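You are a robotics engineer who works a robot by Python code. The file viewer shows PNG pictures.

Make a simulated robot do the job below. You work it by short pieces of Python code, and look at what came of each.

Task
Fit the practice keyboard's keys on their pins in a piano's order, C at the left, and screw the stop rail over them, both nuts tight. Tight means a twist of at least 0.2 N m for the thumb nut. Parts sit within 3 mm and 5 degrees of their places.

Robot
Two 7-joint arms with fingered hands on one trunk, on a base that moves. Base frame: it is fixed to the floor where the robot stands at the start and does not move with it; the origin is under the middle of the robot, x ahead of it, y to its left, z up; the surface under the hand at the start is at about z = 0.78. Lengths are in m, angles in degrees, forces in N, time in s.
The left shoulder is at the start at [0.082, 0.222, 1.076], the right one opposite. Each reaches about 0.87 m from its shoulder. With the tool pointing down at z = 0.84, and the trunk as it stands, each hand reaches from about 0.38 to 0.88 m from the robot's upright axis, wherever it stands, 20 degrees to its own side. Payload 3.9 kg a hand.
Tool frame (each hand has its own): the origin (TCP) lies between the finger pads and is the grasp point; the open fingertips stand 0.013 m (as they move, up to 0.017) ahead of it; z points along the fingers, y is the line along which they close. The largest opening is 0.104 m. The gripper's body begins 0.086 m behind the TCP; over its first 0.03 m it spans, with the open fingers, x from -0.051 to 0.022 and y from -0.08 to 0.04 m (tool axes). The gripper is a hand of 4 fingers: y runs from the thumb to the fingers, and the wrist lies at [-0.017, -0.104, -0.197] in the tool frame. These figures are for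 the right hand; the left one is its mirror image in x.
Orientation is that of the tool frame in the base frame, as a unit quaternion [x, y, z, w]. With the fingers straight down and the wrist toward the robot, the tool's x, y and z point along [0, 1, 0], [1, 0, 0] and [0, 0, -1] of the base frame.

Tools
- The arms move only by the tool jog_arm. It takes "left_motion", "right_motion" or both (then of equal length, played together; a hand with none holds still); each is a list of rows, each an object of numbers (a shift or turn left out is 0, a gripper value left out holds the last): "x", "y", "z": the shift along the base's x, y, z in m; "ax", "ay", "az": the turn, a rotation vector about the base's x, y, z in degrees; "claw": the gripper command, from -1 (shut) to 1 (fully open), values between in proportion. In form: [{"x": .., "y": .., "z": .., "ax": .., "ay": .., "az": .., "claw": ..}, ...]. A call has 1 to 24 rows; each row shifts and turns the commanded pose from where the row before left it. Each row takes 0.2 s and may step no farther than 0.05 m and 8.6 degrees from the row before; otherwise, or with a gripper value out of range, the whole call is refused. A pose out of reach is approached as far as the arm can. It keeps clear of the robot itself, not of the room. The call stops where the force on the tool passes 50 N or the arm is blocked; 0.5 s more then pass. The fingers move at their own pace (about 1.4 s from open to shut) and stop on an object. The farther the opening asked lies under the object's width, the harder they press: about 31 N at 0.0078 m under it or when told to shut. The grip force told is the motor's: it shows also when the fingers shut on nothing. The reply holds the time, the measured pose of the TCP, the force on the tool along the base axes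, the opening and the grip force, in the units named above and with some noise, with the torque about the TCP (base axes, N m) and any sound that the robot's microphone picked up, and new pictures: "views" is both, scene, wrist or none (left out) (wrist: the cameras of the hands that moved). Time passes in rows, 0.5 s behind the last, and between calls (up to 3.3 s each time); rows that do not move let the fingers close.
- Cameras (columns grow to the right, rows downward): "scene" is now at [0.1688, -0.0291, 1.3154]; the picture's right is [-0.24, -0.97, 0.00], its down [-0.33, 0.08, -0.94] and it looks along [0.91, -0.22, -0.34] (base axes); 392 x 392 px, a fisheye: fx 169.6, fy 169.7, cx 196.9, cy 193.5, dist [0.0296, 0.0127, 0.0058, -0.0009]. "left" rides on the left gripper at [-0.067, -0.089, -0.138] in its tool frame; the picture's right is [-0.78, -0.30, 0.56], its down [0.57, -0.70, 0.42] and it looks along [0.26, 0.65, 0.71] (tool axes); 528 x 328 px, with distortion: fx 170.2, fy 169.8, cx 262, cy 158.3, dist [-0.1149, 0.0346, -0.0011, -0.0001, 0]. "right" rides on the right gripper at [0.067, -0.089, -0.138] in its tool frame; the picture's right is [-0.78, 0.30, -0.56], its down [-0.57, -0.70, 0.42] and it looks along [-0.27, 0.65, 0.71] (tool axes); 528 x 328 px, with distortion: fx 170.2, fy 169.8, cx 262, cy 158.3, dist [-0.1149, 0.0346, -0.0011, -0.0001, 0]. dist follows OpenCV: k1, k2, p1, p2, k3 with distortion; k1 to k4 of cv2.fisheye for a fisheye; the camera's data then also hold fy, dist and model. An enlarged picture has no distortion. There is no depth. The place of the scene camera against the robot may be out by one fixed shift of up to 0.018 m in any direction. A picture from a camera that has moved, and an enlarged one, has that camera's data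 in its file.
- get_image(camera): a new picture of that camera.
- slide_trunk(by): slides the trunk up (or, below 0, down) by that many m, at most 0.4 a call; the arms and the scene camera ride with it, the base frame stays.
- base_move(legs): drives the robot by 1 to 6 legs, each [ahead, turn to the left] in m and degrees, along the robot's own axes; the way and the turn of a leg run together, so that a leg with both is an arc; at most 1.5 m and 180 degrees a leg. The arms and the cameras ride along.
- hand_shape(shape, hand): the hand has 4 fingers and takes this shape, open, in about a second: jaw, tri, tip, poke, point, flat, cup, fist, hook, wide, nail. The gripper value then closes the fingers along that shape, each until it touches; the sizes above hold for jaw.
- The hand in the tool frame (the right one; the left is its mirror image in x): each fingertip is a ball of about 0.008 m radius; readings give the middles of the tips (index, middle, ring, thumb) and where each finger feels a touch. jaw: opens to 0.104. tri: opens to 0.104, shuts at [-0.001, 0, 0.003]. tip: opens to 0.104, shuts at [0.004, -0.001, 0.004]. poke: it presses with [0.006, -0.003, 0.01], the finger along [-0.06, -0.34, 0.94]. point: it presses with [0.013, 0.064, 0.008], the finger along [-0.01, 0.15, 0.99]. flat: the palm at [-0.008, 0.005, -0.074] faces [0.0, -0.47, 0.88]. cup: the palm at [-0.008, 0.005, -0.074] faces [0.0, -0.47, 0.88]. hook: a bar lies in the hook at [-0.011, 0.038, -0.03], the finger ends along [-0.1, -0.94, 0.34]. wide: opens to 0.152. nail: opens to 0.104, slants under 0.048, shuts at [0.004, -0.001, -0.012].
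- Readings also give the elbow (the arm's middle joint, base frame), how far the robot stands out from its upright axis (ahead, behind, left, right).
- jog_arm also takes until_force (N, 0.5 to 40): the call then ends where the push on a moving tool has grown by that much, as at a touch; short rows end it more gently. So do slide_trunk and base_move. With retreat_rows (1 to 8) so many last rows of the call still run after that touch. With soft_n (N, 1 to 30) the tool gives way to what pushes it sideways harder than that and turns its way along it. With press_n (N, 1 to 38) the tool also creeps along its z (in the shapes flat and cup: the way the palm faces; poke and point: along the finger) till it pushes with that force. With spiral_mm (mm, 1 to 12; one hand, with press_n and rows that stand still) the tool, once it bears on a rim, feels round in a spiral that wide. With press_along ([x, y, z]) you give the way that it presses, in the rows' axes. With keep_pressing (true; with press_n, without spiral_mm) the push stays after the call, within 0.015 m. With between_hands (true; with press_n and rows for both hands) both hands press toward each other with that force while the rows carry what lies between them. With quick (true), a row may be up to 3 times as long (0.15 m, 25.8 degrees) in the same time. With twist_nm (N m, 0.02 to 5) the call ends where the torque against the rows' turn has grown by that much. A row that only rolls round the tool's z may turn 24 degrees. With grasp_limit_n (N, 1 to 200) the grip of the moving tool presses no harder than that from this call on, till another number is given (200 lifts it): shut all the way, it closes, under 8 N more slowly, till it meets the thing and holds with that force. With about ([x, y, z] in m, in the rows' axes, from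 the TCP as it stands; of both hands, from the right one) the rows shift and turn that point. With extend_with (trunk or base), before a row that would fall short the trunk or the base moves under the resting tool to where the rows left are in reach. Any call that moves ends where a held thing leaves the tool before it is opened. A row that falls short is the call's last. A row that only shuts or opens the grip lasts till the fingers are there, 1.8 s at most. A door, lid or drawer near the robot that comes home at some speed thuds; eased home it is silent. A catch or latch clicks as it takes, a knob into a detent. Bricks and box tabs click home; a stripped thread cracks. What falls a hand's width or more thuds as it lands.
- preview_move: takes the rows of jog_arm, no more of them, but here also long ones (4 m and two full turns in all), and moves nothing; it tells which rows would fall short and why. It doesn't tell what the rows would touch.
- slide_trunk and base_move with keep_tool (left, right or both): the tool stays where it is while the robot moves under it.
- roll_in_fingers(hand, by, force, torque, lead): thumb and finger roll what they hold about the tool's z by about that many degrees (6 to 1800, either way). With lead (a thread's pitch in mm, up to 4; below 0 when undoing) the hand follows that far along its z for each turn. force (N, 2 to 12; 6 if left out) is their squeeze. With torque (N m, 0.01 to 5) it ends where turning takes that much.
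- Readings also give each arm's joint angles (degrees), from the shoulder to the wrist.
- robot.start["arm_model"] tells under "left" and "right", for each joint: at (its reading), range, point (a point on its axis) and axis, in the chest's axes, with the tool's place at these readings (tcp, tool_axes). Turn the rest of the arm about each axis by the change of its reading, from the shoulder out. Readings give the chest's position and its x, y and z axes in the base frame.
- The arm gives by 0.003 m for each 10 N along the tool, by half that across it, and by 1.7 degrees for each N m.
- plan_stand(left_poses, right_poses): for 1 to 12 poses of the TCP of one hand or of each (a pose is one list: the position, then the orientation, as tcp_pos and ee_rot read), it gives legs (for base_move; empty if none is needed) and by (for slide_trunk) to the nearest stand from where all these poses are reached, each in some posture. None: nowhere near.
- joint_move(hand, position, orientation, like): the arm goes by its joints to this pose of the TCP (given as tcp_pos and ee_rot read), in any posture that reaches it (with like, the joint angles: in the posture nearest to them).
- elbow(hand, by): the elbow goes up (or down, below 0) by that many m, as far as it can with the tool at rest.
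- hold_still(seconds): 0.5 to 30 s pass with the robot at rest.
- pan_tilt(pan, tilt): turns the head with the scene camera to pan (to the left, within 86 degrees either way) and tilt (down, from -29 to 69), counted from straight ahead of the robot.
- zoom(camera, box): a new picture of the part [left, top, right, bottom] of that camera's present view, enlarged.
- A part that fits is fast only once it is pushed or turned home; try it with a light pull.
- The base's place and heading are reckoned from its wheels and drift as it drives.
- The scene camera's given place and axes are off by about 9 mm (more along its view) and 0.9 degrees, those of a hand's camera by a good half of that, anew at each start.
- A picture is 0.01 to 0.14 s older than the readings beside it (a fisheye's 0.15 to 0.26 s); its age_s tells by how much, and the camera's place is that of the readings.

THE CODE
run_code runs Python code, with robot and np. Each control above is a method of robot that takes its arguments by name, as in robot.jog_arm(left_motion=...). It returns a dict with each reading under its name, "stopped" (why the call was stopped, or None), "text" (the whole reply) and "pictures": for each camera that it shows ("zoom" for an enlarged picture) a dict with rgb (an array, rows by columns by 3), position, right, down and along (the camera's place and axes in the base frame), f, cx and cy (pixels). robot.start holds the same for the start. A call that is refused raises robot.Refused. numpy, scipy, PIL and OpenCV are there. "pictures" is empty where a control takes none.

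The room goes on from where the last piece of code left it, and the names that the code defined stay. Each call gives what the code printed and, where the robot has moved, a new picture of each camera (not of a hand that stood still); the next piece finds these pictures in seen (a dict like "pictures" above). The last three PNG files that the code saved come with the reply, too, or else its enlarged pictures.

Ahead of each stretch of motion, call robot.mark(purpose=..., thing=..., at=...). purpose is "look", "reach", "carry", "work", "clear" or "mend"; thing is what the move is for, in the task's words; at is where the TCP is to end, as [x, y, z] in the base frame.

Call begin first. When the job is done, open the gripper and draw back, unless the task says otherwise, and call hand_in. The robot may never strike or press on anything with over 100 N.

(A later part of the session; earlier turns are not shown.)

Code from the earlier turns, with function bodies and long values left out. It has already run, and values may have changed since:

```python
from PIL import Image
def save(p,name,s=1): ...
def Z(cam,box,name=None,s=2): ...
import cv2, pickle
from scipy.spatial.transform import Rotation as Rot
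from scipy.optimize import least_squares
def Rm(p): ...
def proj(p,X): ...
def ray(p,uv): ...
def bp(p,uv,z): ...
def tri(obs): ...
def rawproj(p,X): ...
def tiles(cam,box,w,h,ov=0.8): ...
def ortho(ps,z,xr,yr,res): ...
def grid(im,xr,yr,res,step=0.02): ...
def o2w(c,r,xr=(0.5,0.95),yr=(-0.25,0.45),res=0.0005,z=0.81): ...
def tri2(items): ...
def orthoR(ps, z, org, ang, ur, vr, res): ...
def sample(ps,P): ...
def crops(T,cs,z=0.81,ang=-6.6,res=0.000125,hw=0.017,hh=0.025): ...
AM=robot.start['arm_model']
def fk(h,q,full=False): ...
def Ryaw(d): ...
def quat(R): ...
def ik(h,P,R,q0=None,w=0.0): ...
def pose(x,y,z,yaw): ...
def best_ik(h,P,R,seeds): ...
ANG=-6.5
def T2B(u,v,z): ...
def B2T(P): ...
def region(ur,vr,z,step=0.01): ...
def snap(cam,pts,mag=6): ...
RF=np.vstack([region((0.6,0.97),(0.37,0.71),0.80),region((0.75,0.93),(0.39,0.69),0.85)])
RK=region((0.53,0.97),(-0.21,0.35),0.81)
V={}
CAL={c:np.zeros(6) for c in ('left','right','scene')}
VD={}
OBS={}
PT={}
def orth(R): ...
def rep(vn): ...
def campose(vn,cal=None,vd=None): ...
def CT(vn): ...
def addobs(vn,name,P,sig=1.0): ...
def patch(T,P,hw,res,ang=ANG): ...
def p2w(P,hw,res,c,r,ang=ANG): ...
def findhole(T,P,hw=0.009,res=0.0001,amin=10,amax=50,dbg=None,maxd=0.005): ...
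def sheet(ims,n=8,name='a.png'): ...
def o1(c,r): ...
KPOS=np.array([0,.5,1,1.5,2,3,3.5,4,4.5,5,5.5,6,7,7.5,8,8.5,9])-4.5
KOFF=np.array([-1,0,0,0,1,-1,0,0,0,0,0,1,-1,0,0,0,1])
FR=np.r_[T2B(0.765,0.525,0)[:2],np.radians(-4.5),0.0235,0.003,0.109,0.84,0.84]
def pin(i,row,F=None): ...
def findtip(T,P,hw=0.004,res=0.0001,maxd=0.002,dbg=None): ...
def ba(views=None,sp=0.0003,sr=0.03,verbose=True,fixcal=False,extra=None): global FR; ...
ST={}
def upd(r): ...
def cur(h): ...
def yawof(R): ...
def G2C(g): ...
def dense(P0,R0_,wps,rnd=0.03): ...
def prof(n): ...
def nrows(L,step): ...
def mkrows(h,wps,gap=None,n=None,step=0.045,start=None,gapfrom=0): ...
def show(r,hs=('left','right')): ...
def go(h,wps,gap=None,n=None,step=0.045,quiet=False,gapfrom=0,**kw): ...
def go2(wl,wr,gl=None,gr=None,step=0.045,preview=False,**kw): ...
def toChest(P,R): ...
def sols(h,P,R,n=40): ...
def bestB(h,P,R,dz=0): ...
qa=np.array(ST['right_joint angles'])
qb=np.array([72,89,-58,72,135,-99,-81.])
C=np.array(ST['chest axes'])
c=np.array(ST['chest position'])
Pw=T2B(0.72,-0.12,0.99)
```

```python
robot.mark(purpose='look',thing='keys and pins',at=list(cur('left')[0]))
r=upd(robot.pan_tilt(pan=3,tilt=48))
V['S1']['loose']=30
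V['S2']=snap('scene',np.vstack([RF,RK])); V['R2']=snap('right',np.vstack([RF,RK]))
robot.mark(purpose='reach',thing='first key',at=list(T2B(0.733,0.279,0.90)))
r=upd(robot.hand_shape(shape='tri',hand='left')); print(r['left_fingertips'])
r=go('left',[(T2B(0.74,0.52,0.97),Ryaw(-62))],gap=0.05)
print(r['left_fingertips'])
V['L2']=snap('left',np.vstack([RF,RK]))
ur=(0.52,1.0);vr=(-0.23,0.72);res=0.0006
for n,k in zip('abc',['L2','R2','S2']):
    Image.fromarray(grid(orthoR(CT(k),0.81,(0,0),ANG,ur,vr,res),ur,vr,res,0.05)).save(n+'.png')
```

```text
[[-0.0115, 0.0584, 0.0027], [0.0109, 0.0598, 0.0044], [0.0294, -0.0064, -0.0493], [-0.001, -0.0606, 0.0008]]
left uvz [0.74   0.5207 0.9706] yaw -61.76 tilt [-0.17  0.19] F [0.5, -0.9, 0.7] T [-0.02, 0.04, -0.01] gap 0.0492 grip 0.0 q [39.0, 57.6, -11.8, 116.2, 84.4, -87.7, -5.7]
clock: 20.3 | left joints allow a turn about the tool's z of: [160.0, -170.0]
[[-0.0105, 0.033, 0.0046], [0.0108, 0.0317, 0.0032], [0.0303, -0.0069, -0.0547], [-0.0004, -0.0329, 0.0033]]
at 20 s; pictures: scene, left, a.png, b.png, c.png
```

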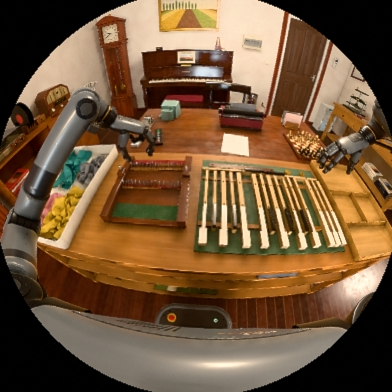

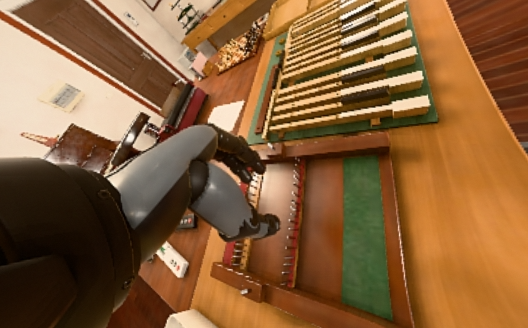

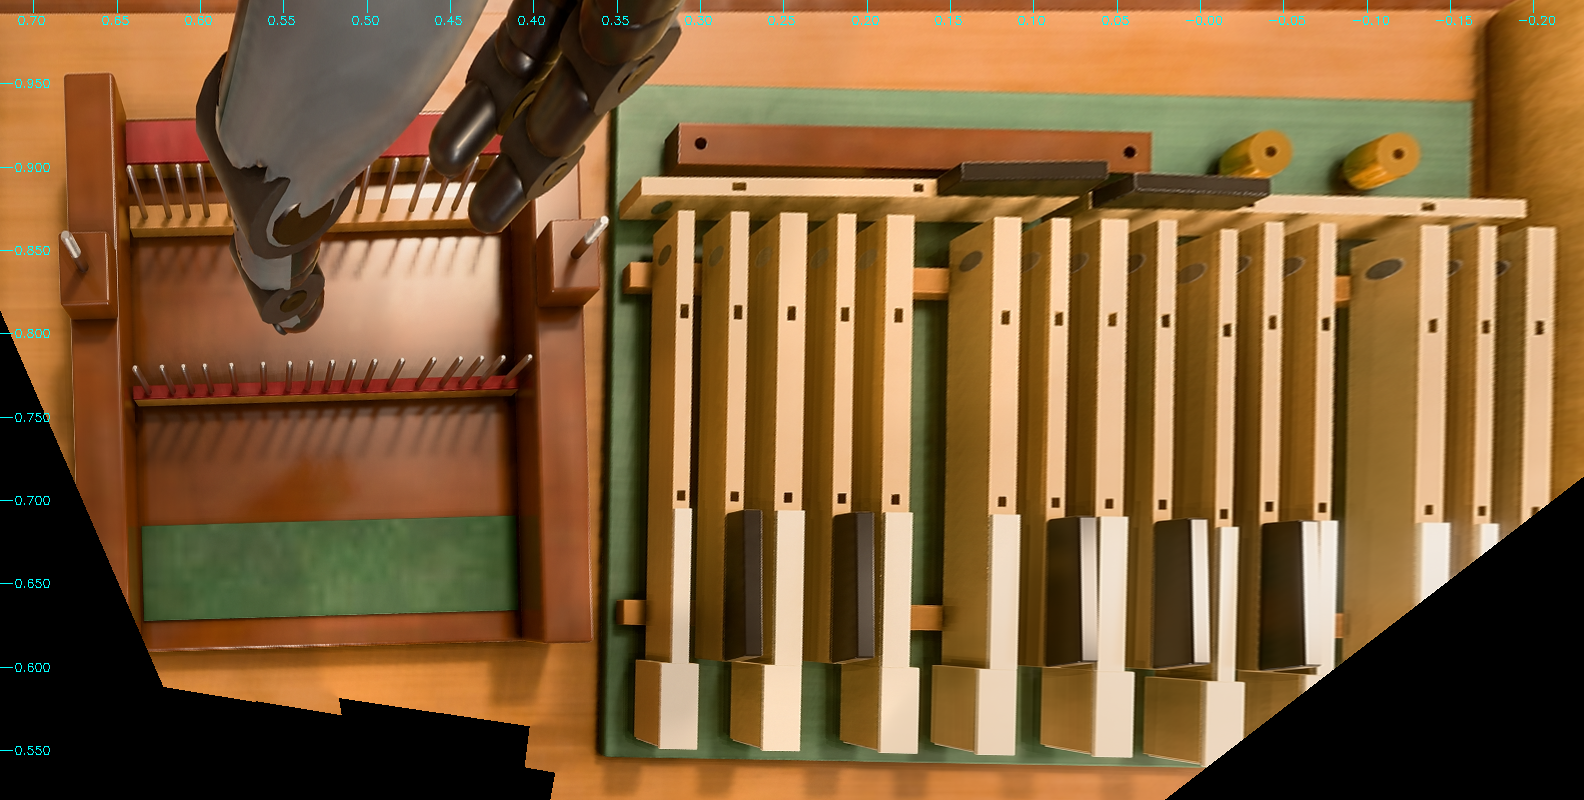

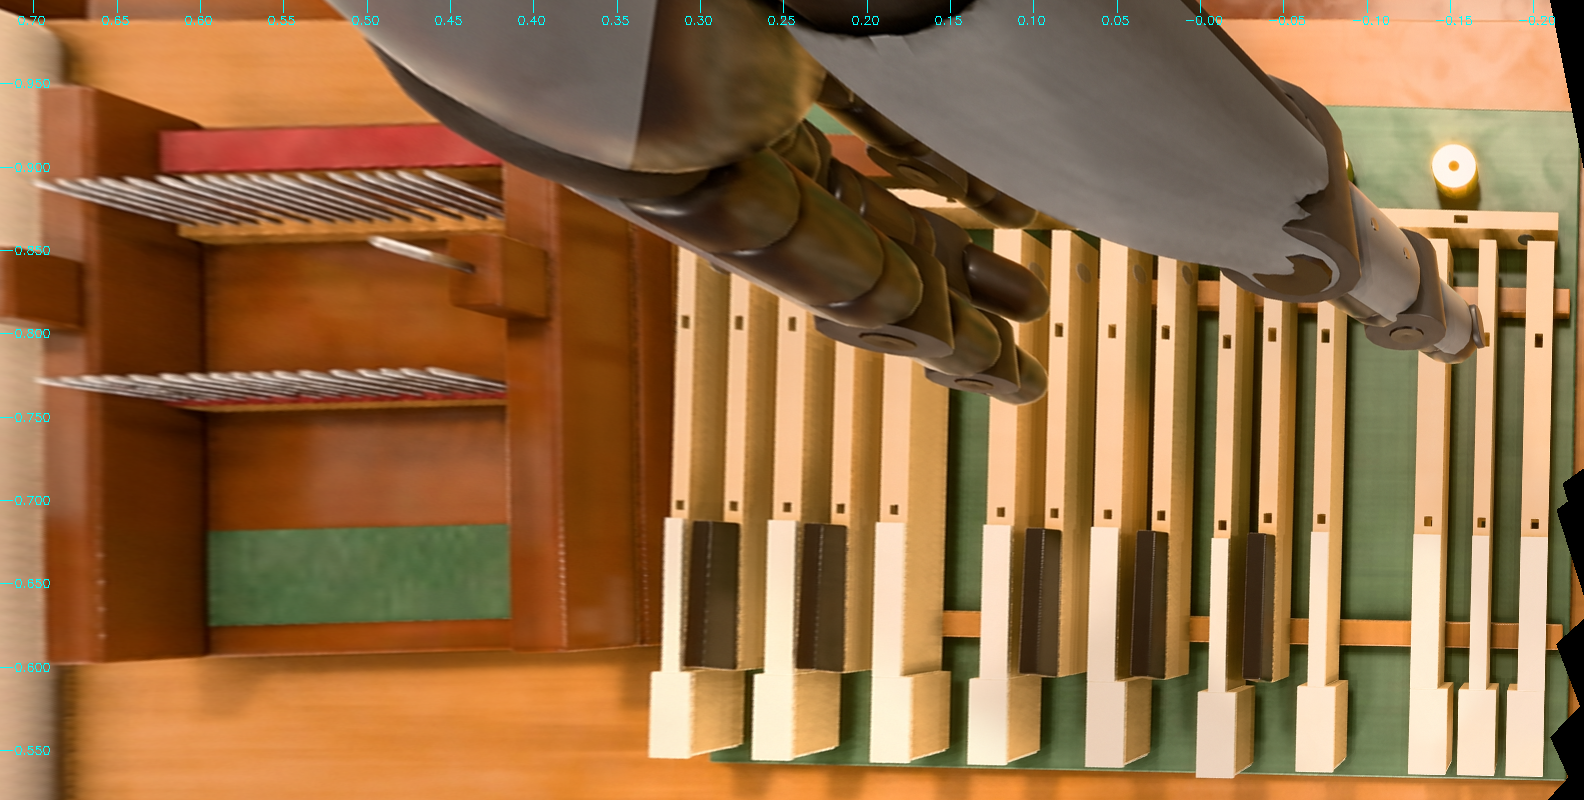

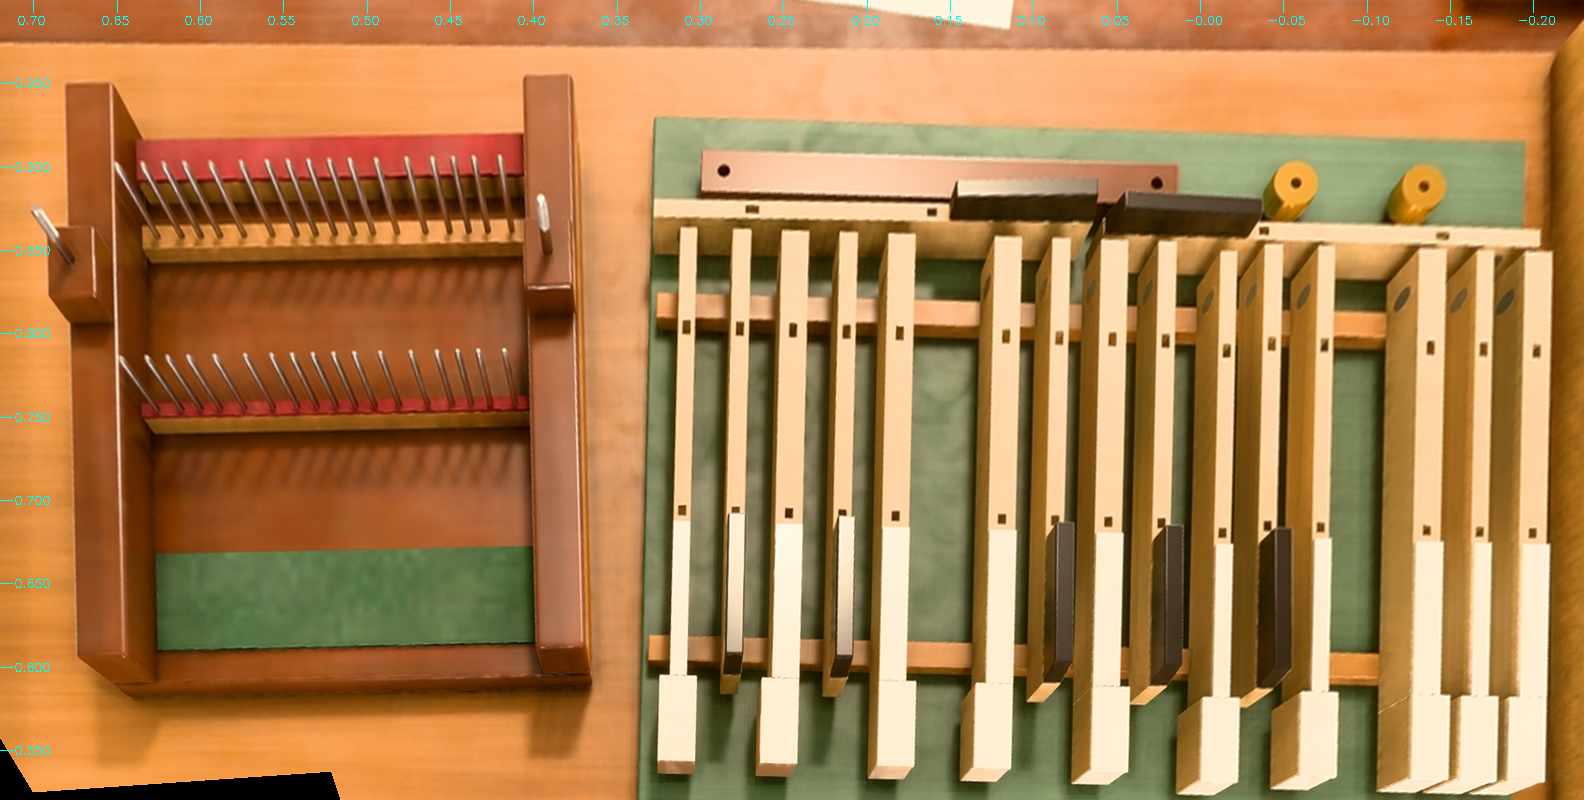

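```python
def o2(c,r): return T2B(1.0-r*0.0006,0.72-c*0.0006,0.81)
RK_ORDER=['W1','B1','W2','B2','W3','W4','B3','W5','B4','W6','B5','W7','W8','W9','W10']
pk={'L2':dict(a=[(681,495),(735,496),(788,497),(841,498),(895,499),(1002,501),(1055,502),(1109,504),(1162,505),(1224,513),(1269,506),(1322,507),(1429,510),(1482,511),None],
 b=[(684,311),(738,312),(791,313),(845,314),(898,315),(1005,317),(1058,318),(1112,319),(1166,321),(1227,330),(1272,322),(1326,324),(1433,325),(1485,326),(1539,328)],
 o={'B6b':(739,186),'B6a':(918,188),'railL':(700,143),'railR':(1129,152),'nut1':(1271,151),'nut2':(1399,153),'B7b':(1429,206)}),
'R2':dict(a=[(680,505),(733,506),(787,507),(840,508),(894,509),(1001,512),(1054,513),(1107,514),(1161,515),(1222,525),(1268,518),(1321,519),(1428,521),(1481,522),(1534,523)],
 b=[(685,322),(739,323),(792,324),None,None,None,(1058,330),(1112,331),(1165,332),(1227,341),(1272,334),(1325,336),None,None,(1538,340)],
 o={'nut2':(1454,166),'B7b':(1460,219)}),
'S2':dict(a=[(682,510),None,(789,513),None,(895,516),(1002,518),None,(1108,521),None,(1222,532),None,(1320,527),(1426,530),(1479,531),(1533,532)],
 b=[(686,327),(739,328),(793,330),(846,331),(899,333),(1006,336),(1059,338),(1112,339),(1165,341),(1226,350),(1271,343),(1324,345),(1430,347),(1483,349),(1536,351)],
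 o={'B6b':(752,209),'B6a':(932,212),'railL':(724,170),'railR':(1157,183),'nut1':(1296,183),'nut2':(1424,186),'B7a':(1264,230),'B7b':(1443,235)})}
dbg=[]
for vn,d in pk.items():
    T=CT(vn); items=dict(d['o'])
    for s in 'ab': items.update({k+s:c for k,c in zip(RK_ORDER,d[s]) if c})
    for nm,c in items.items():
        f=findhole(T,o2(*c),dbg=dbg,amax=60)
        if f: addobs(vn,nm,f[0])
        else: print('miss',vn,nm)
sheet([cv2.resize(i,None,fx=.5,fy=.5) for i in dbg],16)
ba()
def autopins(vn,name=None,maxd=0.002,rows=(0,1),idx=range(17)):
    T=CT(vn); dbg=[]; n=0
    for ri in rows:
        for i in idx:
            OBS.pop((vn,('pin',i,ri)),None)
            P=findtip(T,pin(i,ri),dbg=dbg,maxd=maxd)
            if P is not None: addobs(vn,('pin',i,ri),P,2.0); n+=1
    return dbg
dbg=autopins('L2')+autopins('S2'); sheet(dbg,17,'b.png')
```

```text
left mm [ 3.24 -2.12 -6.51] deg [ 0.029 -0.166 -0.094] sd [1.8  1.45 2.31] [0.06 0.05 0.06]
right mm [-1.25 -0.97  3.39] deg [-0.519 -0.345 -0.268] sd [1.83 1.43 2.29] [0.06 0.06 0.06]
scene mm [10.18  5.58 -0.5 ] deg [0.336 0.034 1.17 ] sd [0.94 2.23 2.47] [0.06 0.08 0.06]
FR [ 0.8201  0.4312 -0.0846  0.0235  0.0031  0.1102  0.8344  0.8342] head -4.849145322685364 sd mm [0.52 0.48 1.34 0.03 0.06 0.22 3.18 3.18]
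L1 n 44 rms mm 0.061 [0.05 0.01 0.  ] [-0.003  0.008  0.056]
L2 n 36 rms mm 0.065 [-0.07  0.03  0.01] [-0.005 -0.007 -0.058]
R1 n 41 rms mm 0.150 [ 0.04 -0.01 -0.3 ] [ 0.022  0.006 -0.014]
R2 n 27 rms mm 0.046 [-0.01 -0.03  0.29] [ 0.009 -0.022  0.013]
S1 n 44 rms mm 0.104 [ 0.62 -3.67  0.32] [ 0.098  0.248 -0.154]
S2 n 32 rms mm 0.057 [-0. -0. -0.] [-0.001  0.     0.001]
hole dist 0.10997677627547317 rack z 0.8114956534439928
worst [(('R1', ('pin', 1, 1)), array([-0.45,  0.72])), (('R1', ('pin', 3, 1)), array([-0.39,  0.53])), (('S1', ('pin', 0, 0)), array([-0.48,  0.35])), (('R1', 'B1b'), array([ 0.2 , -0.14]))]
at 20 s; pictures: a.png, b.png
```

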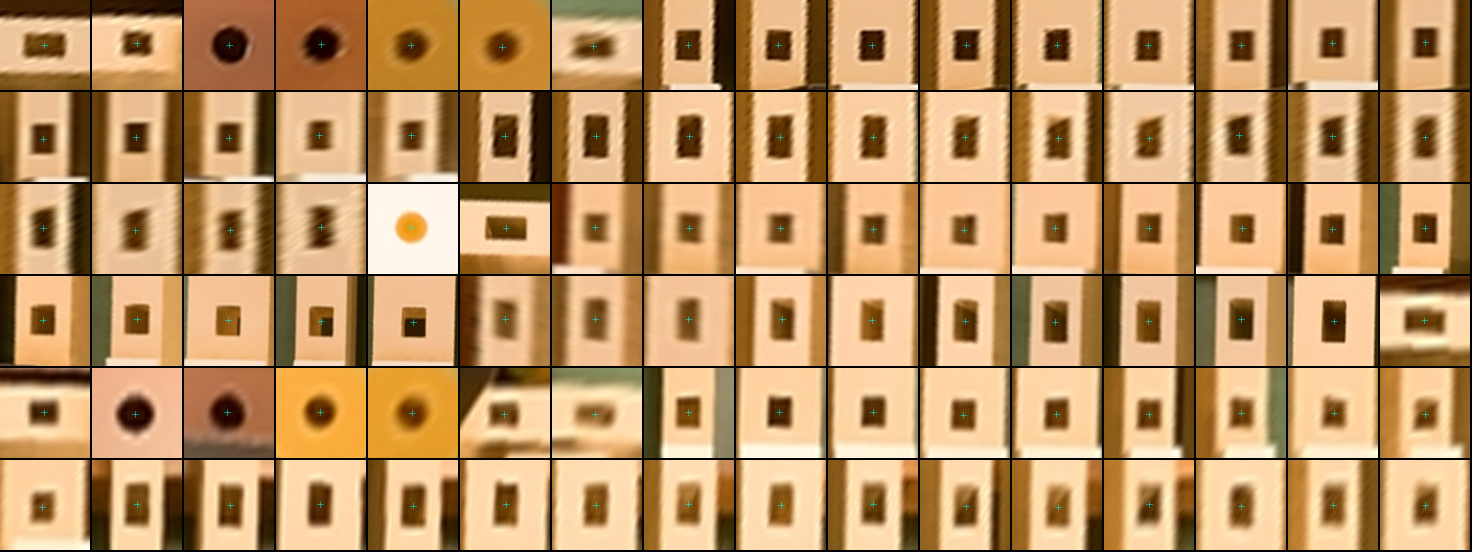

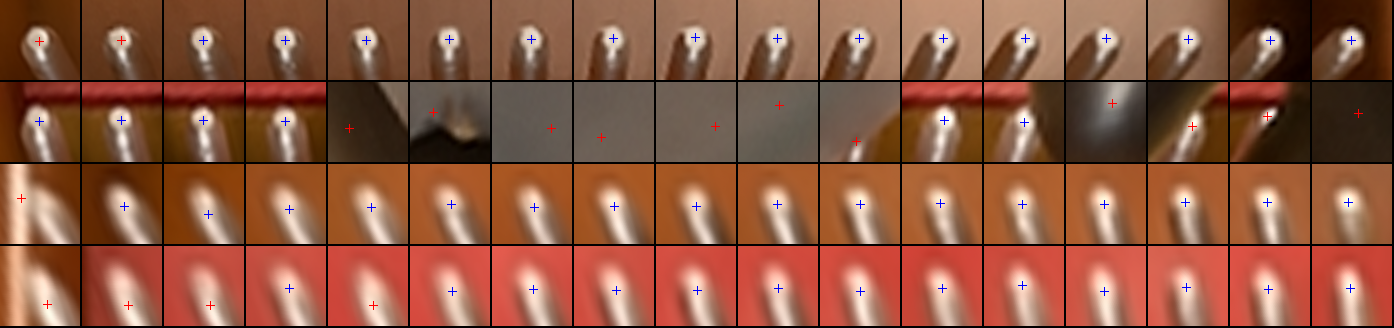

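```python
ba(verbose=False)
def keyinfo(k):
    a,b=PT[k+'a'],PT[k+'b']; d=(b-a); d[2]=0; d/=np.linalg.norm(d); return a,d,np.degrees(np.arctan2(d[1],d[0]))
for k in RK_ORDER+['B6']:
    a,d,y=keyinfo(k); print(k,B2T(a),round(y,2))
for n in ['railL','railR','nut1','nut2','B7b']: print(n,B2T(PT[n]))
a,d,y=keyinfo('B1'); G=a+d*0.034
robot.mark(purpose='reach',thing='black key for F#',at=list(G+[0,0,-0.002]))
r=go('left',[(G+[0.004,0.06,0.10],Ryaw(y-88),0.05),(G+[0,0,0.030],Ryaw(y-90))],gap=0.014)
print(r['left_fingertips'])
V['L3']=snap('left',np.vstack([region((0.68,0.93),(0.1,0.33),0.81),region((0.76,0.89),(0.4,0.65),0.835)]))
def toolpts(h,X): P,R=cur(h); return np.asarray(X)@R.T+P
def vcam(T,target,f=2000,size=(700,700),up=(0,0,1)):
    o=np.array(T[0]['position']); z=np.asarray(target)-o; z/=np.linalg.norm(z); x=np.cross(z,up); x/=np.linalg.norm(x); yv=np.cross(z,x)
    c=dict(position=o,right=x,down=yv,along=z,f=f,cx=size[0]/2,cy=size[1]/2)
    U,W=np.meshgrid(np.arange(size[0]),np.arange(size[1])); P=o+z+((U-c['cx'])/f)[...,None]*x+((W-c['cy'])/f)[...,None]*yv
    c['rgb']=sample(T,P); return c
def drawtips(c,tp,rad=0.008):
    for t in tp:
        uv=proj(c,t); cv2.circle(c['rgb'],(int(uv[0]),int(uv[1])),int(c['f']*rad/np.linalg.norm(t-c['position'])),(0,255,255),1)
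tp=toolpts('left',ST['left_fingertips'])[[0,1,3]]
V['S3']=snap('scene',np.vstack([tp,tp+[0,0,0.04],tp-[0,0,0.04],tp+[0,0.04,0],tp-[0,0.04,0]])); V['R3']=snap('right',np.vstack([tp,tp+[0,0,0.04],tp-[0,0,0.04],tp+[0.04,0,0],tp-[0.04,0,0]]))
ims=[]
for vn,f in (('L3',1300),('S3',4500),('R3',4000)):
    c=vcam(CT(vn),cur('left')[0],f,(520,600)); drawtips(c,tp); ims.append(c['rgb'])
sheet(ims,3)
```

```text
W1 [0.6977 0.3108 0.8116] -7.64
B1 [0.6971 0.2788 0.8116] -7.66
W2 [0.6965 0.2468 0.8116] -7.62
B2 [0.6958 0.2149 0.8116] -7.61
W3 [0.6952 0.1828 0.8116] -7.57
W4 [0.6939 0.1189 0.8116] -7.6
B3 [0.6933 0.0869 0.8116] -7.62
W5 [0.6927 0.055  0.8116] -7.59
B4 [0.6921 0.023  0.8116] -7.62
W6 [ 0.6865 -0.0136  0.8116] -7.71
B5 [ 0.6908 -0.0408  0.8116] -7.69
W7 [ 0.6903 -0.0728  0.8116] -7.61
W8 [ 0.6891 -0.1368  0.8115] -7.56
W9 [ 0.6884 -0.1688  0.8115] -7.56
W10 [ 0.6877 -0.2007  0.8116] -7.64
B6 [0.8879 0.1587 0.8035] 83.14
railL [0.9224 0.2854 0.7955]
railR [0.9168 0.0159 0.7957]
nut1 [ 0.9157 -0.0696  0.7974]
nut2 [ 0.9139 -0.1491  0.7975]
B7b [ 0.8762 -0.1545  0.8034]
left uvz [0.7316 0.2765 0.8415] yaw -97.80 tilt [-0.23  0.02] F [0.1, 0.3, -0.6] T [0.0, -0.02, 0.0] gap 0.0134 grip 0.0 q [52.6, 28.2, -41.3, 98.0, 77.8, -79.2, -28.2]
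clock: 22.6 | left joints allow a turn about the tool's z of: [150.0, -180.0]
[[-0.0081, 0.0155, 0.0043], [0.0104, 0.0147, 0.0047], [0.0303, -0.0069, -0.0547], [0.0003, -0.0154, 0.0029]]
at 23 s; pictures: scene, left, a.png
```

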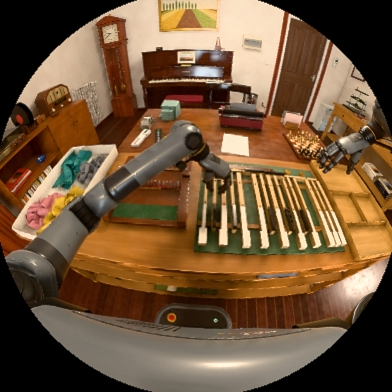

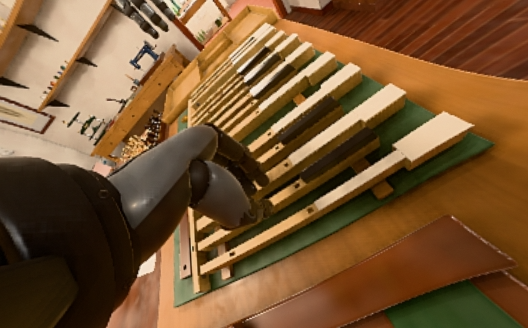

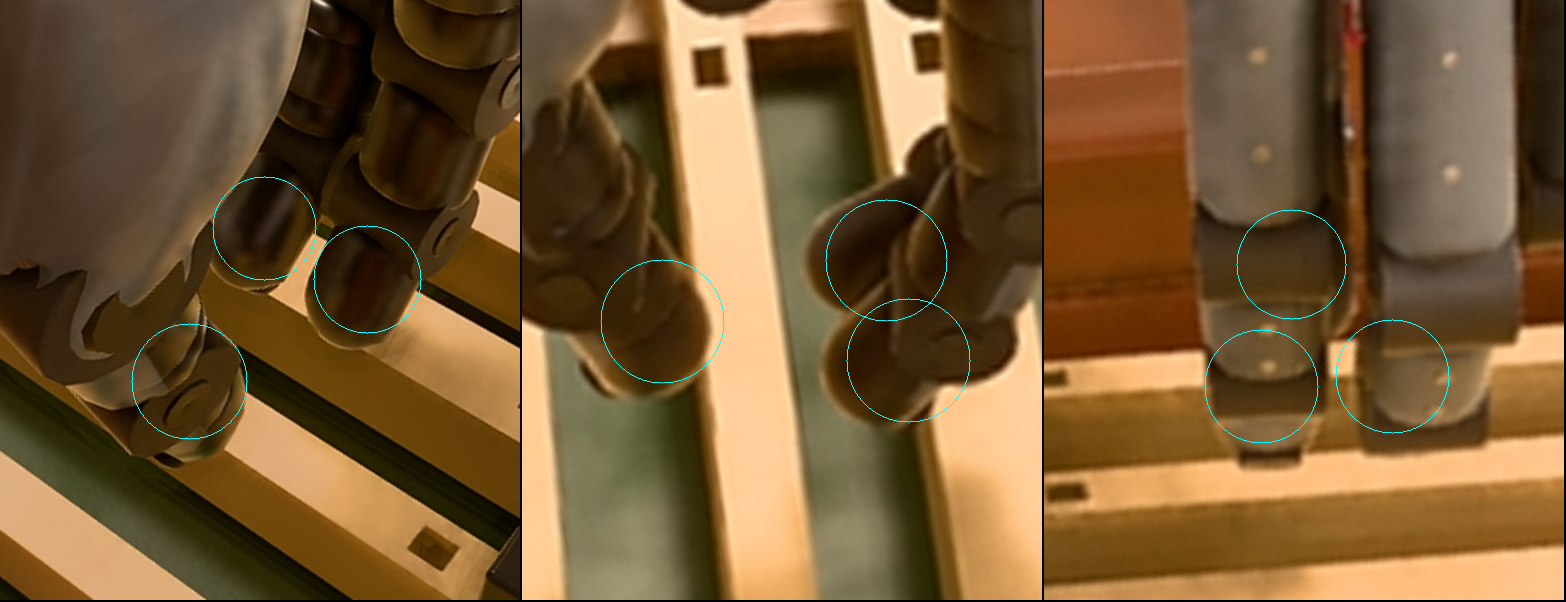

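```python
def autoholes(vn,names,maxd=0.005,show_=True,fn='b.png'):
    T=CT(vn); dbg=[]
    for nm in names:
        OBS.pop((vn,nm),None)
        if nm not in PT: continue
        f=findhole(T,PT[nm],dbg=dbg,amax=60,maxd=maxd)
        if f:
            w,l=f[1][:2]; ex={'a':(4.8,5.9),'b':(4.8,8.2)}.get(nm[-1])
            if nm[:2] in('B6','B7'): ex=ex[::-1]
            if ex is None or (abs(w-ex[0])<0.55 and abs(l-ex[1])<0.55): addobs(vn,nm,f[0]); continue
        dbg[-1][:8]=(255,0,0)
    if show_: sheet([cv2.resize(i,None,fx=.5,fy=.5) for i in dbg],16,fn)
allh=[k+s for k in RK_ORDER for s in 'ab']+['B6a','B6b','B7b']
autoholes('L3',allh[:16]+['B6a','B6b'])
# the scene camera had no pose change but for the trunk
V['S3b']=snap('scene',np.vstack([RF,RK])); autoholes('S3b',allh,fn='c.png')
ba()
ims=[]
for vn,f in (('L3',1300),('S3',4500),('R3',4000)):
    if vn!='L3': VD[vn]=VD[{'S3':'S3b','R3':'R2'}[vn]]
    c=vcam(CT(vn),cur('left')[0],f,(520,600)); drawtips(c,tp); ims.append(c['rgb'])
sheet(ims,3)
```

```text
left mm [ 3.11 -2.31 -5.99] deg [-0.012 -0.155 -0.101] sd [1.76 1.37 2.25] [0.05 0.04 0.05]
right mm [-1.38 -1.34  3.67] deg [-0.48  -0.383 -0.302] sd [1.79 1.4  2.26] [0.05 0.05 0.05]
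scene mm [10.28  5.51 -0.09] deg [ 0.307 -0.04   1.045] sd [0.65 2.17 2.37] [0.05 0.06 0.06]
FR [ 0.8206  0.431  -0.0856  0.0235  0.003   0.1101  0.8345  0.8343] head -4.905582962547558 sd mm [0.35 0.32 1.   0.02 0.05 0.17 3.15 3.15]
L1 n 44 rms mm 0.062 [ 0.01 -0.09 -0.05] [-0.005  0.013  0.023]
L2 n 57 rms mm 0.073 [ 0.06  0.31 -0.09] [ 0.018 -0.021 -0.088]
L3 n 10 rms mm 0.035 [-0.14 -0.17  0.16] [-0.015  0.024  0.031]
R1 n 41 rms mm 0.152 [ 0.05  0.02 -0.27] [ 0.024  0.002 -0.016]
R2 n 27 rms mm 0.048 [ 0.02 -0.04  0.25] [ 0.005 -0.024  0.016]
S1 n 44 rms mm 0.110 [ 0.81 -3.22  0.39] [ 0.063  0.252 -0.083]
S2 n 61 rms mm 0.114 [ 0.07  0.25 -0.05] [-0.004  0.     0.086]
S3b n 25 rms mm 0.072 [-0.07 -0.26  0.05] [ 0.003  0.    -0.08 ]
hole dist 0.10993532494969643 rack z 0.8115005639375954
worst [(('R1', ('pin', 1, 1)), array([-0.45,  0.72])), (('R1', ('pin', 3, 1)), array([-0.38,  0.53])), (('S1', ('pin', 0, 0)), array([-0.51,  0.34])), (('S2', ('pin', 2, 0)), array([0.02, 0.6 ]))]
at 23 s; pictures: b.png, c.png, a.png
```

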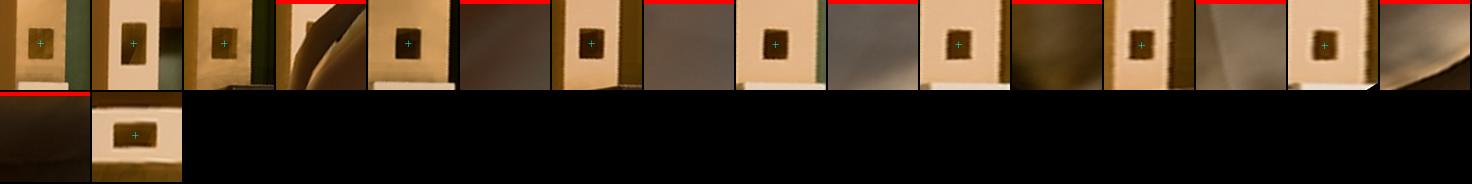

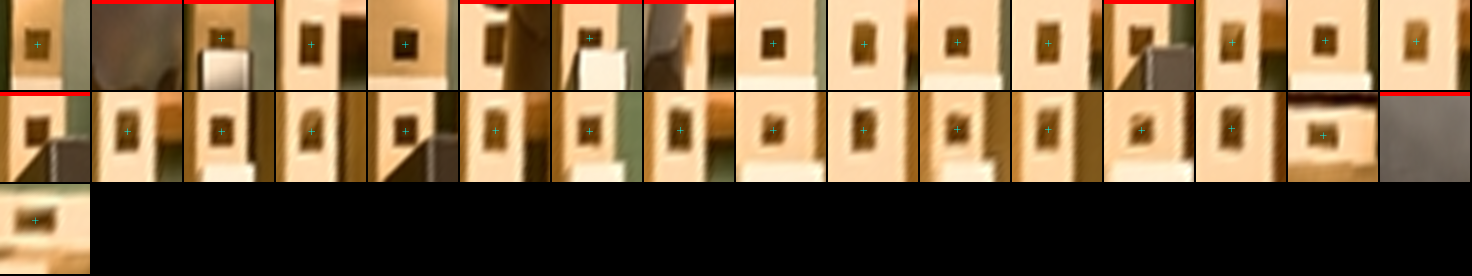

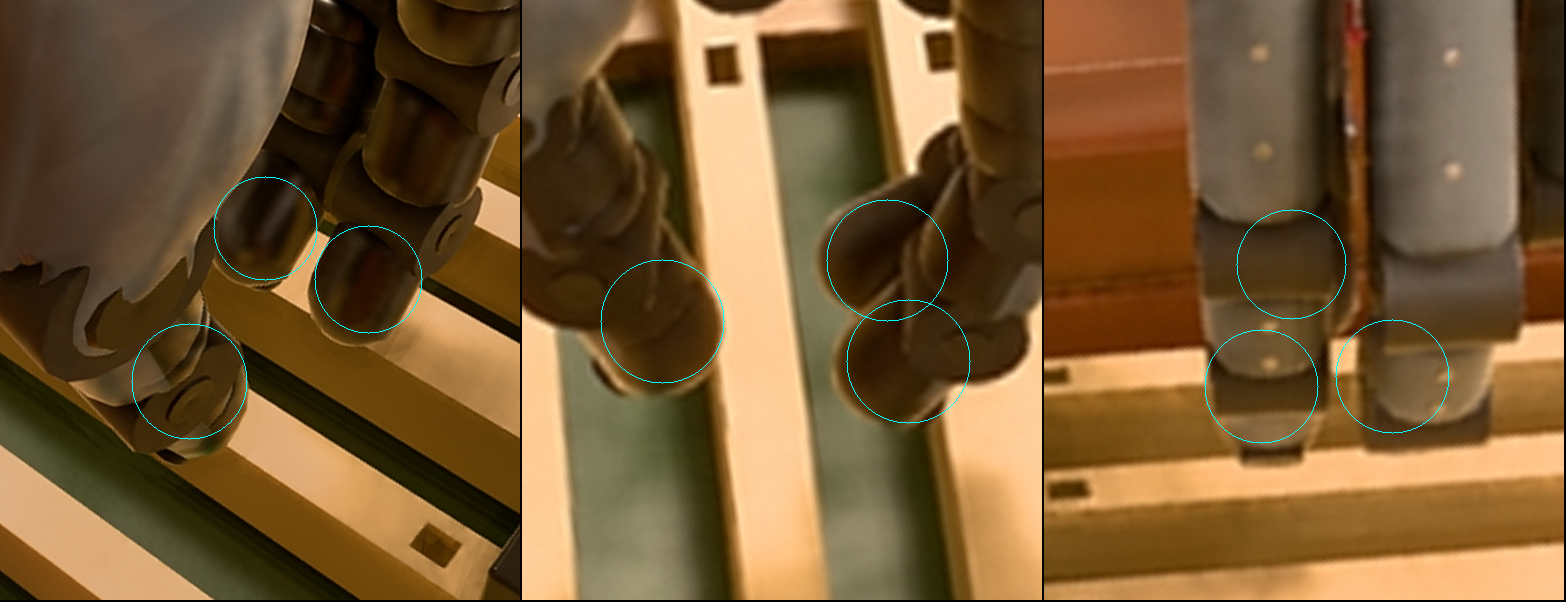

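```python
ba(sp=0.0005,sr=0.08,verbose=False)
a,d,y=keyinfo('B1'); G=a+d*0.034
print(B2T(G),y,VD['L3'])
r=go('left',[(G+[0,0,0.018],Ryaw(y-90),0.004),(G+[0,0,0.0008],None)],step=0.012,until_force=4)
V['L4']=snap('left',region((0.68,0.83),(0.24,0.32),0.81)); 
tp=toolpts('left',ST['left_fingertips'])[[0,1,3]]
V['S4']=snap('scene',np.vstack([tp,tp+[0,0,0.04],tp-[0,0,0.04],tp+[0,0.04,0],tp-[0,0.04,0]])); VD['S4']=VD['S3b']
ims=[]
for vn,f in (('L4',1300),('S4',4500)):
    c=vcam(CT(vn),cur('left')[0],f,(650,600)); drawtips(c,tp); ims.append(c['rgb'])
sheet(ims,2)
```

```text
[0.7314 0.2783 0.8116] -7.663495323821981 [-0.0001 -0.0002  0.0002 -0.0003  0.001   0.0008]
STOPPED stopped in row 4 (left hand): the force on the tool changed by as much as was asked; the commanded pose now lies on the row's line, as far along as the tool got
left uvz [0.7316 0.2794 0.8221] yaw -97.80 tilt [ 0.34 -0.14] F [0.0, 0.6, 1.1] T [-0.02, 0.02, 0.04] gap 0.0134 grip 0.1 q [50.6, 28.4, -42.4, 98.0, 76.3, -77.4, -29.6]
clock: 24.3 | left_touch: [-, [0.0115, 0.0251, 0.006], -, -] | left joints allow a turn about the tool's z of: [150.0, -120.0] | stopped in row 4 (left hand): the force on the tool changed by as much as was asked; the commanded pose now lies on the row's line, as far along as the tool got
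at 24 s; pictures: scene, left, a.png
```

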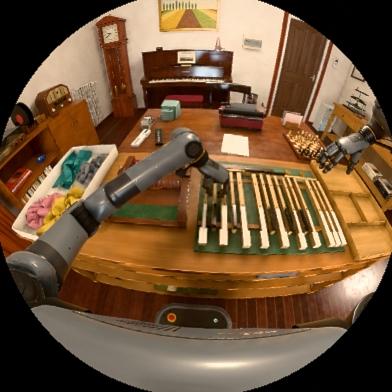

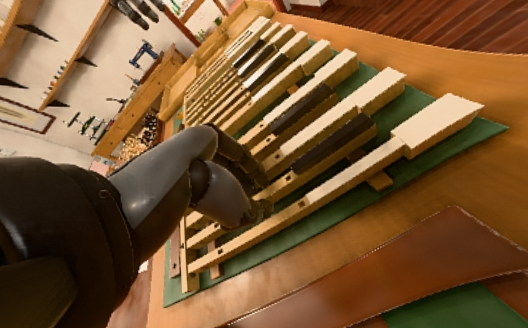

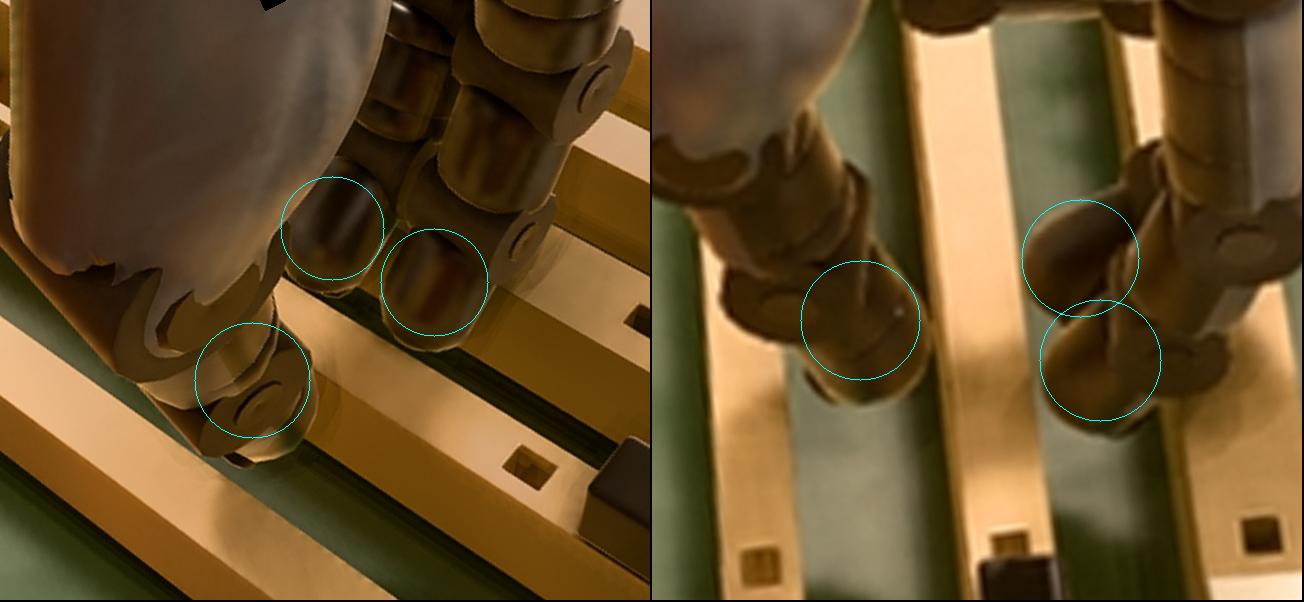

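```python
import inspect
ZP=[0.8155,0.0005]
_ls=least_squares
def ba(views=None,sp=0.0005,sr=0.08,verbose=True):
    global FR
    import re
    obs=[(k,v) for k,v in OBS.items() if views is None or k[0] in views]
    vs=sorted({k[0] for k,_ in obs}); cnt={}
    for k,_ in obs:
        if not isinstance(k[1],tuple): cnt[k[1]]=cnt.get(k[1],0)+1
    names=[n for n,c in cnt.items() if c>=2]
    obs=[(k,v) for k,v in obs if isinstance(k[1],tuple) or k[1] in names]
    for n in names:
        if n not in PT: PT[n]=tri2([(campose(k[0])[1],campose(k[0])[1]+campose(k[0])[0].T@v[0]) for k,v in obs if k[1]==n])[0]
    cams=['left','right','scene']; nv=len(vs)
    x0=np.r_[np.concatenate([CAL[c] for c in cams]),FR,np.concatenate([VD.get(v,np.zeros(6)) for v in vs]),np.concatenate([PT[n] for n in names])]
    vi=np.array([vs.index(k[0]) for k,_ in obs]); pi=np.array([names.index(k[1]) if not isinstance(k[1],tuple) else len(names)+k[1][1]*2+k[1][2] for k,_ in obs])
    D=np.array([v[0] for _,v in obs]); S=np.array([v[1] for _,v in obs])
    e1=np.cross(D,[0.01,1,0.02]); e1/=np.linalg.norm(e1,axis=1)[:,None]; e2=np.cross(D,e1)
    rack=[i for i,n in enumerate(names) if re.fullmatch(r'(W\d+|B[1-5])[ab]',n)]
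    pairs=[(i,names.index(n[:-1]+'b')) for i,n in enumerate(names) if re.fullmatch(r'[WB]\d+a',n) and n[:-1]+'b' in names]
    csig=np.r_[[0.004]*3,[np.radians(.4)]*3,[0.004]*3,[np.radians(.4)]*3,[0.012]*3,[np.radians(.7)]*3]
    vsig=np.concatenate([np.r_[[sp*V[v].get('loose',1)]*3,np.radians(sr)*V[v].get('loose',1)*np.array([.6,.6,1.2])] for v in vs])
    def f(x):
        F=x[18:26]; vd=x[26:26+6*nv].reshape(-1,6); P=x[26+6*nv:].reshape(-1,3)
        eu=np.array([np.cos(F[2]),np.sin(F[2]),0]); ev=np.array([-eu[1],eu[0],0])
        b=np.array([F[0],F[1],0])-np.outer(KPOS*F[3]+KOFF*F[4],ev)
        pins=np.stack([b+[0,0,F[6]],b+eu*F[5]+[0,0,F[7]]],1).reshape(-1,3)
        A=np.vstack([P,pins]); Rs=[];ps=[]
        for j,v in enumerate(vs):
            ci=cams.index(V[v]['cam']); R,p=campose(v,x[6*ci:6*ci+6],vd[j]); Rs.append(R);ps.append(p)
        Rs=np.array(Rs);ps=np.array(ps)
        c=np.einsum('nij,nj->ni',Rs[vi],A[pi]-ps[vi]); dist=np.linalg.norm(c,axis=1)
        sg=S*np.hypot(0.00005,dist*0.0002)
        r=np.stack([(c*e1).sum(1),(c*e2).sum(1)],1); f.r=r
        ex=list((P[rack,2]-P[rack,2].mean())/0.0001)+[(P[rack,2].mean()-ZP[0])/ZP[1]]
        dd=np.array([np.linalg.norm(P[a]-P[b]) for a,b in pairs]); ex+=list((dd-0.110)/0.0001)
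        return np.r_[(r/sg[:,None]).ravel(),x[:18]/csig,vd.ravel()/vsig,ex]
    s=least_squares(f,x0,x_scale=0.001,loss='soft_l1',f_scale=2.0,max_nfev=40)
    x=s.x; f(x)
    for i,c in enumerate(cams): CAL[c]=x[6*i:6*i+6].copy()
    FR=x[18:26].copy()
    for j,v in enumerate(vs): VD[v]=x[26+6*j:32+6*j].copy()
    for j,n in enumerate(names): PT[n]=x[26+6*nv+3*j:29+6*nv+3*j].copy()
    if verbose:
        for i,c in enumerate(cams): print(c,'mm',np.round(CAL[c][:3]*1e3,2),'deg',np.round(np.degrees(CAL[c][3:]),3))
        print('FR',FR,'head',np.degrees(FR[2]))
        for j,v in enumerate(vs): print(v,'n',(vi==j).sum(),'rms mm %.3f'%(1e3*np.sqrt((f.r[vi==j]**2).mean())),np.round(VD[v][:3]*1e3,2),np.round(np.degrees(VD[v][3:]),3))
        print('rack z',np.mean([PT[names[i]][2] for i in rack]))
autoholes('L4',['W1a','W1b','B1a'],show_=False)
ba()
def plane(T,org,ex,ey,xr,yr,res):
    xs=np.arange(xr[0],xr[1],res); ys=np.arange(yr[1],yr[0],-res); X,Y=np.meshgrid(xs,ys)
    im=sample(T,np.asarray(org)+X[...,None]*np.asarray(ex)+Y[...,None]*np.asarray(ey))
    for x in np.arange(np.ceil(xr[0]/0.01)*0.01,xr[1],0.01):
        c=int(round((x-xr[0])/res)); cv2.line(im,(c,0),(c,8),(0,255,255),1); cv2.putText(im,'%d'%round(x*1e3),(c-10,20),0,0.35,(0,255,255),1)
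    for y in np.arange(np.ceil(yr[0]/0.005)*0.005,yr[1],0.005):
        c=int(round((yr[1]-y)/res)); cv2.line(im,(0,c),(8,c),(0,255,255),1); cv2.putText(im,'%d'%round(y*1e3),(10,c+4),0,0.35,(0,255,255),1)
    return im
a,d,y=keyinfo('B1'); lv=np.array([-d[1],d[0],0]); ez=np.array([0,0,1.])
i1=plane(CT('L3'),a+lv*0.00485,d,ez,(-0.12,0.02),(-0.025,0.02),0.0001)
a1,d1,_=keyinfo('W1')
i2=plane(CT('L2'),a1+lv*0.0051,d1,ez,(-0.165,0.185),(-0.035,0.01),0.00025)
sheet([i1,i2],1,'a.png')
eu=np.array([np.cos(FR[2]),np.sin(FR[2]),0]); ev=np.array([-eu[1],eu[0],0])
sheet([plane(CT('S2'),pin(8,0),-ev,ez,(-0.16,0.16),(-0.05,0.02),0.00022),plane(CT('S2'),pin(8,1),-ev,ez,(-0.16,0.16),(-0.05,0.02),0.00022)],1,'b.png')
sheet([orthoR(CT(v),a[2]+0.011,a[:2],y,(-0.115,0.01),(-0.02,0.02),0.00015) for v in ('L3','R1','S2','L2')],4,'c.png')
```

```text
left mm [ 0.71 -3.88 -9.15] deg [ 0.023 -0.151 -0.077]
right mm [ 0.84 -2.83  0.67] deg [-0.505 -0.371 -0.264]
scene mm [10.37  2.88 -3.42] deg [ 0.313 -0.018  1.07 ]
FR [ 0.8205  0.4313 -0.0849  0.0235  0.003   0.1102  0.8383  0.8381] head -4.862320473946607
L1 n 44 rms mm 0.058 [ 0.15 -0.05  0.04] [0.006 0.03  0.035]
L2 n 57 rms mm 0.069 [-0.15  0.37 -0.28] [-0.004 -0.027 -0.09 ]
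L3 n 10 rms mm 0.029 [-0.36 -0.32  0.04] [-0.012  0.067  0.053]
L4 n 3 rms mm 0.024 [0.25 0.11 0.29] [ 0.004 -0.03  -0.01 ]
R1 n 41 rms mm 0.148 [ 0.13 -0.01 -0.22] [ 0.052 -0.004 -0.016]
R2 n 27 rms mm 0.042 [-0.02 -0.08  0.24] [ 0.004 -0.052  0.011]
S1 n 44 rms mm 0.108 [ 0.6  -3.21  0.4 ] [ 0.064  0.258 -0.069]
S2 n 61 rms mm 0.117 [ 0.03  0.24 -0.08] [-0.009  0.     0.097]
S3b n 25 rms mm 0.070 [-0.03 -0.25  0.08] [ 0.006  0.001 -0.082]
rack z 0.8153925444600696
at 24 s; pictures: a.png, b.png, c.png
```

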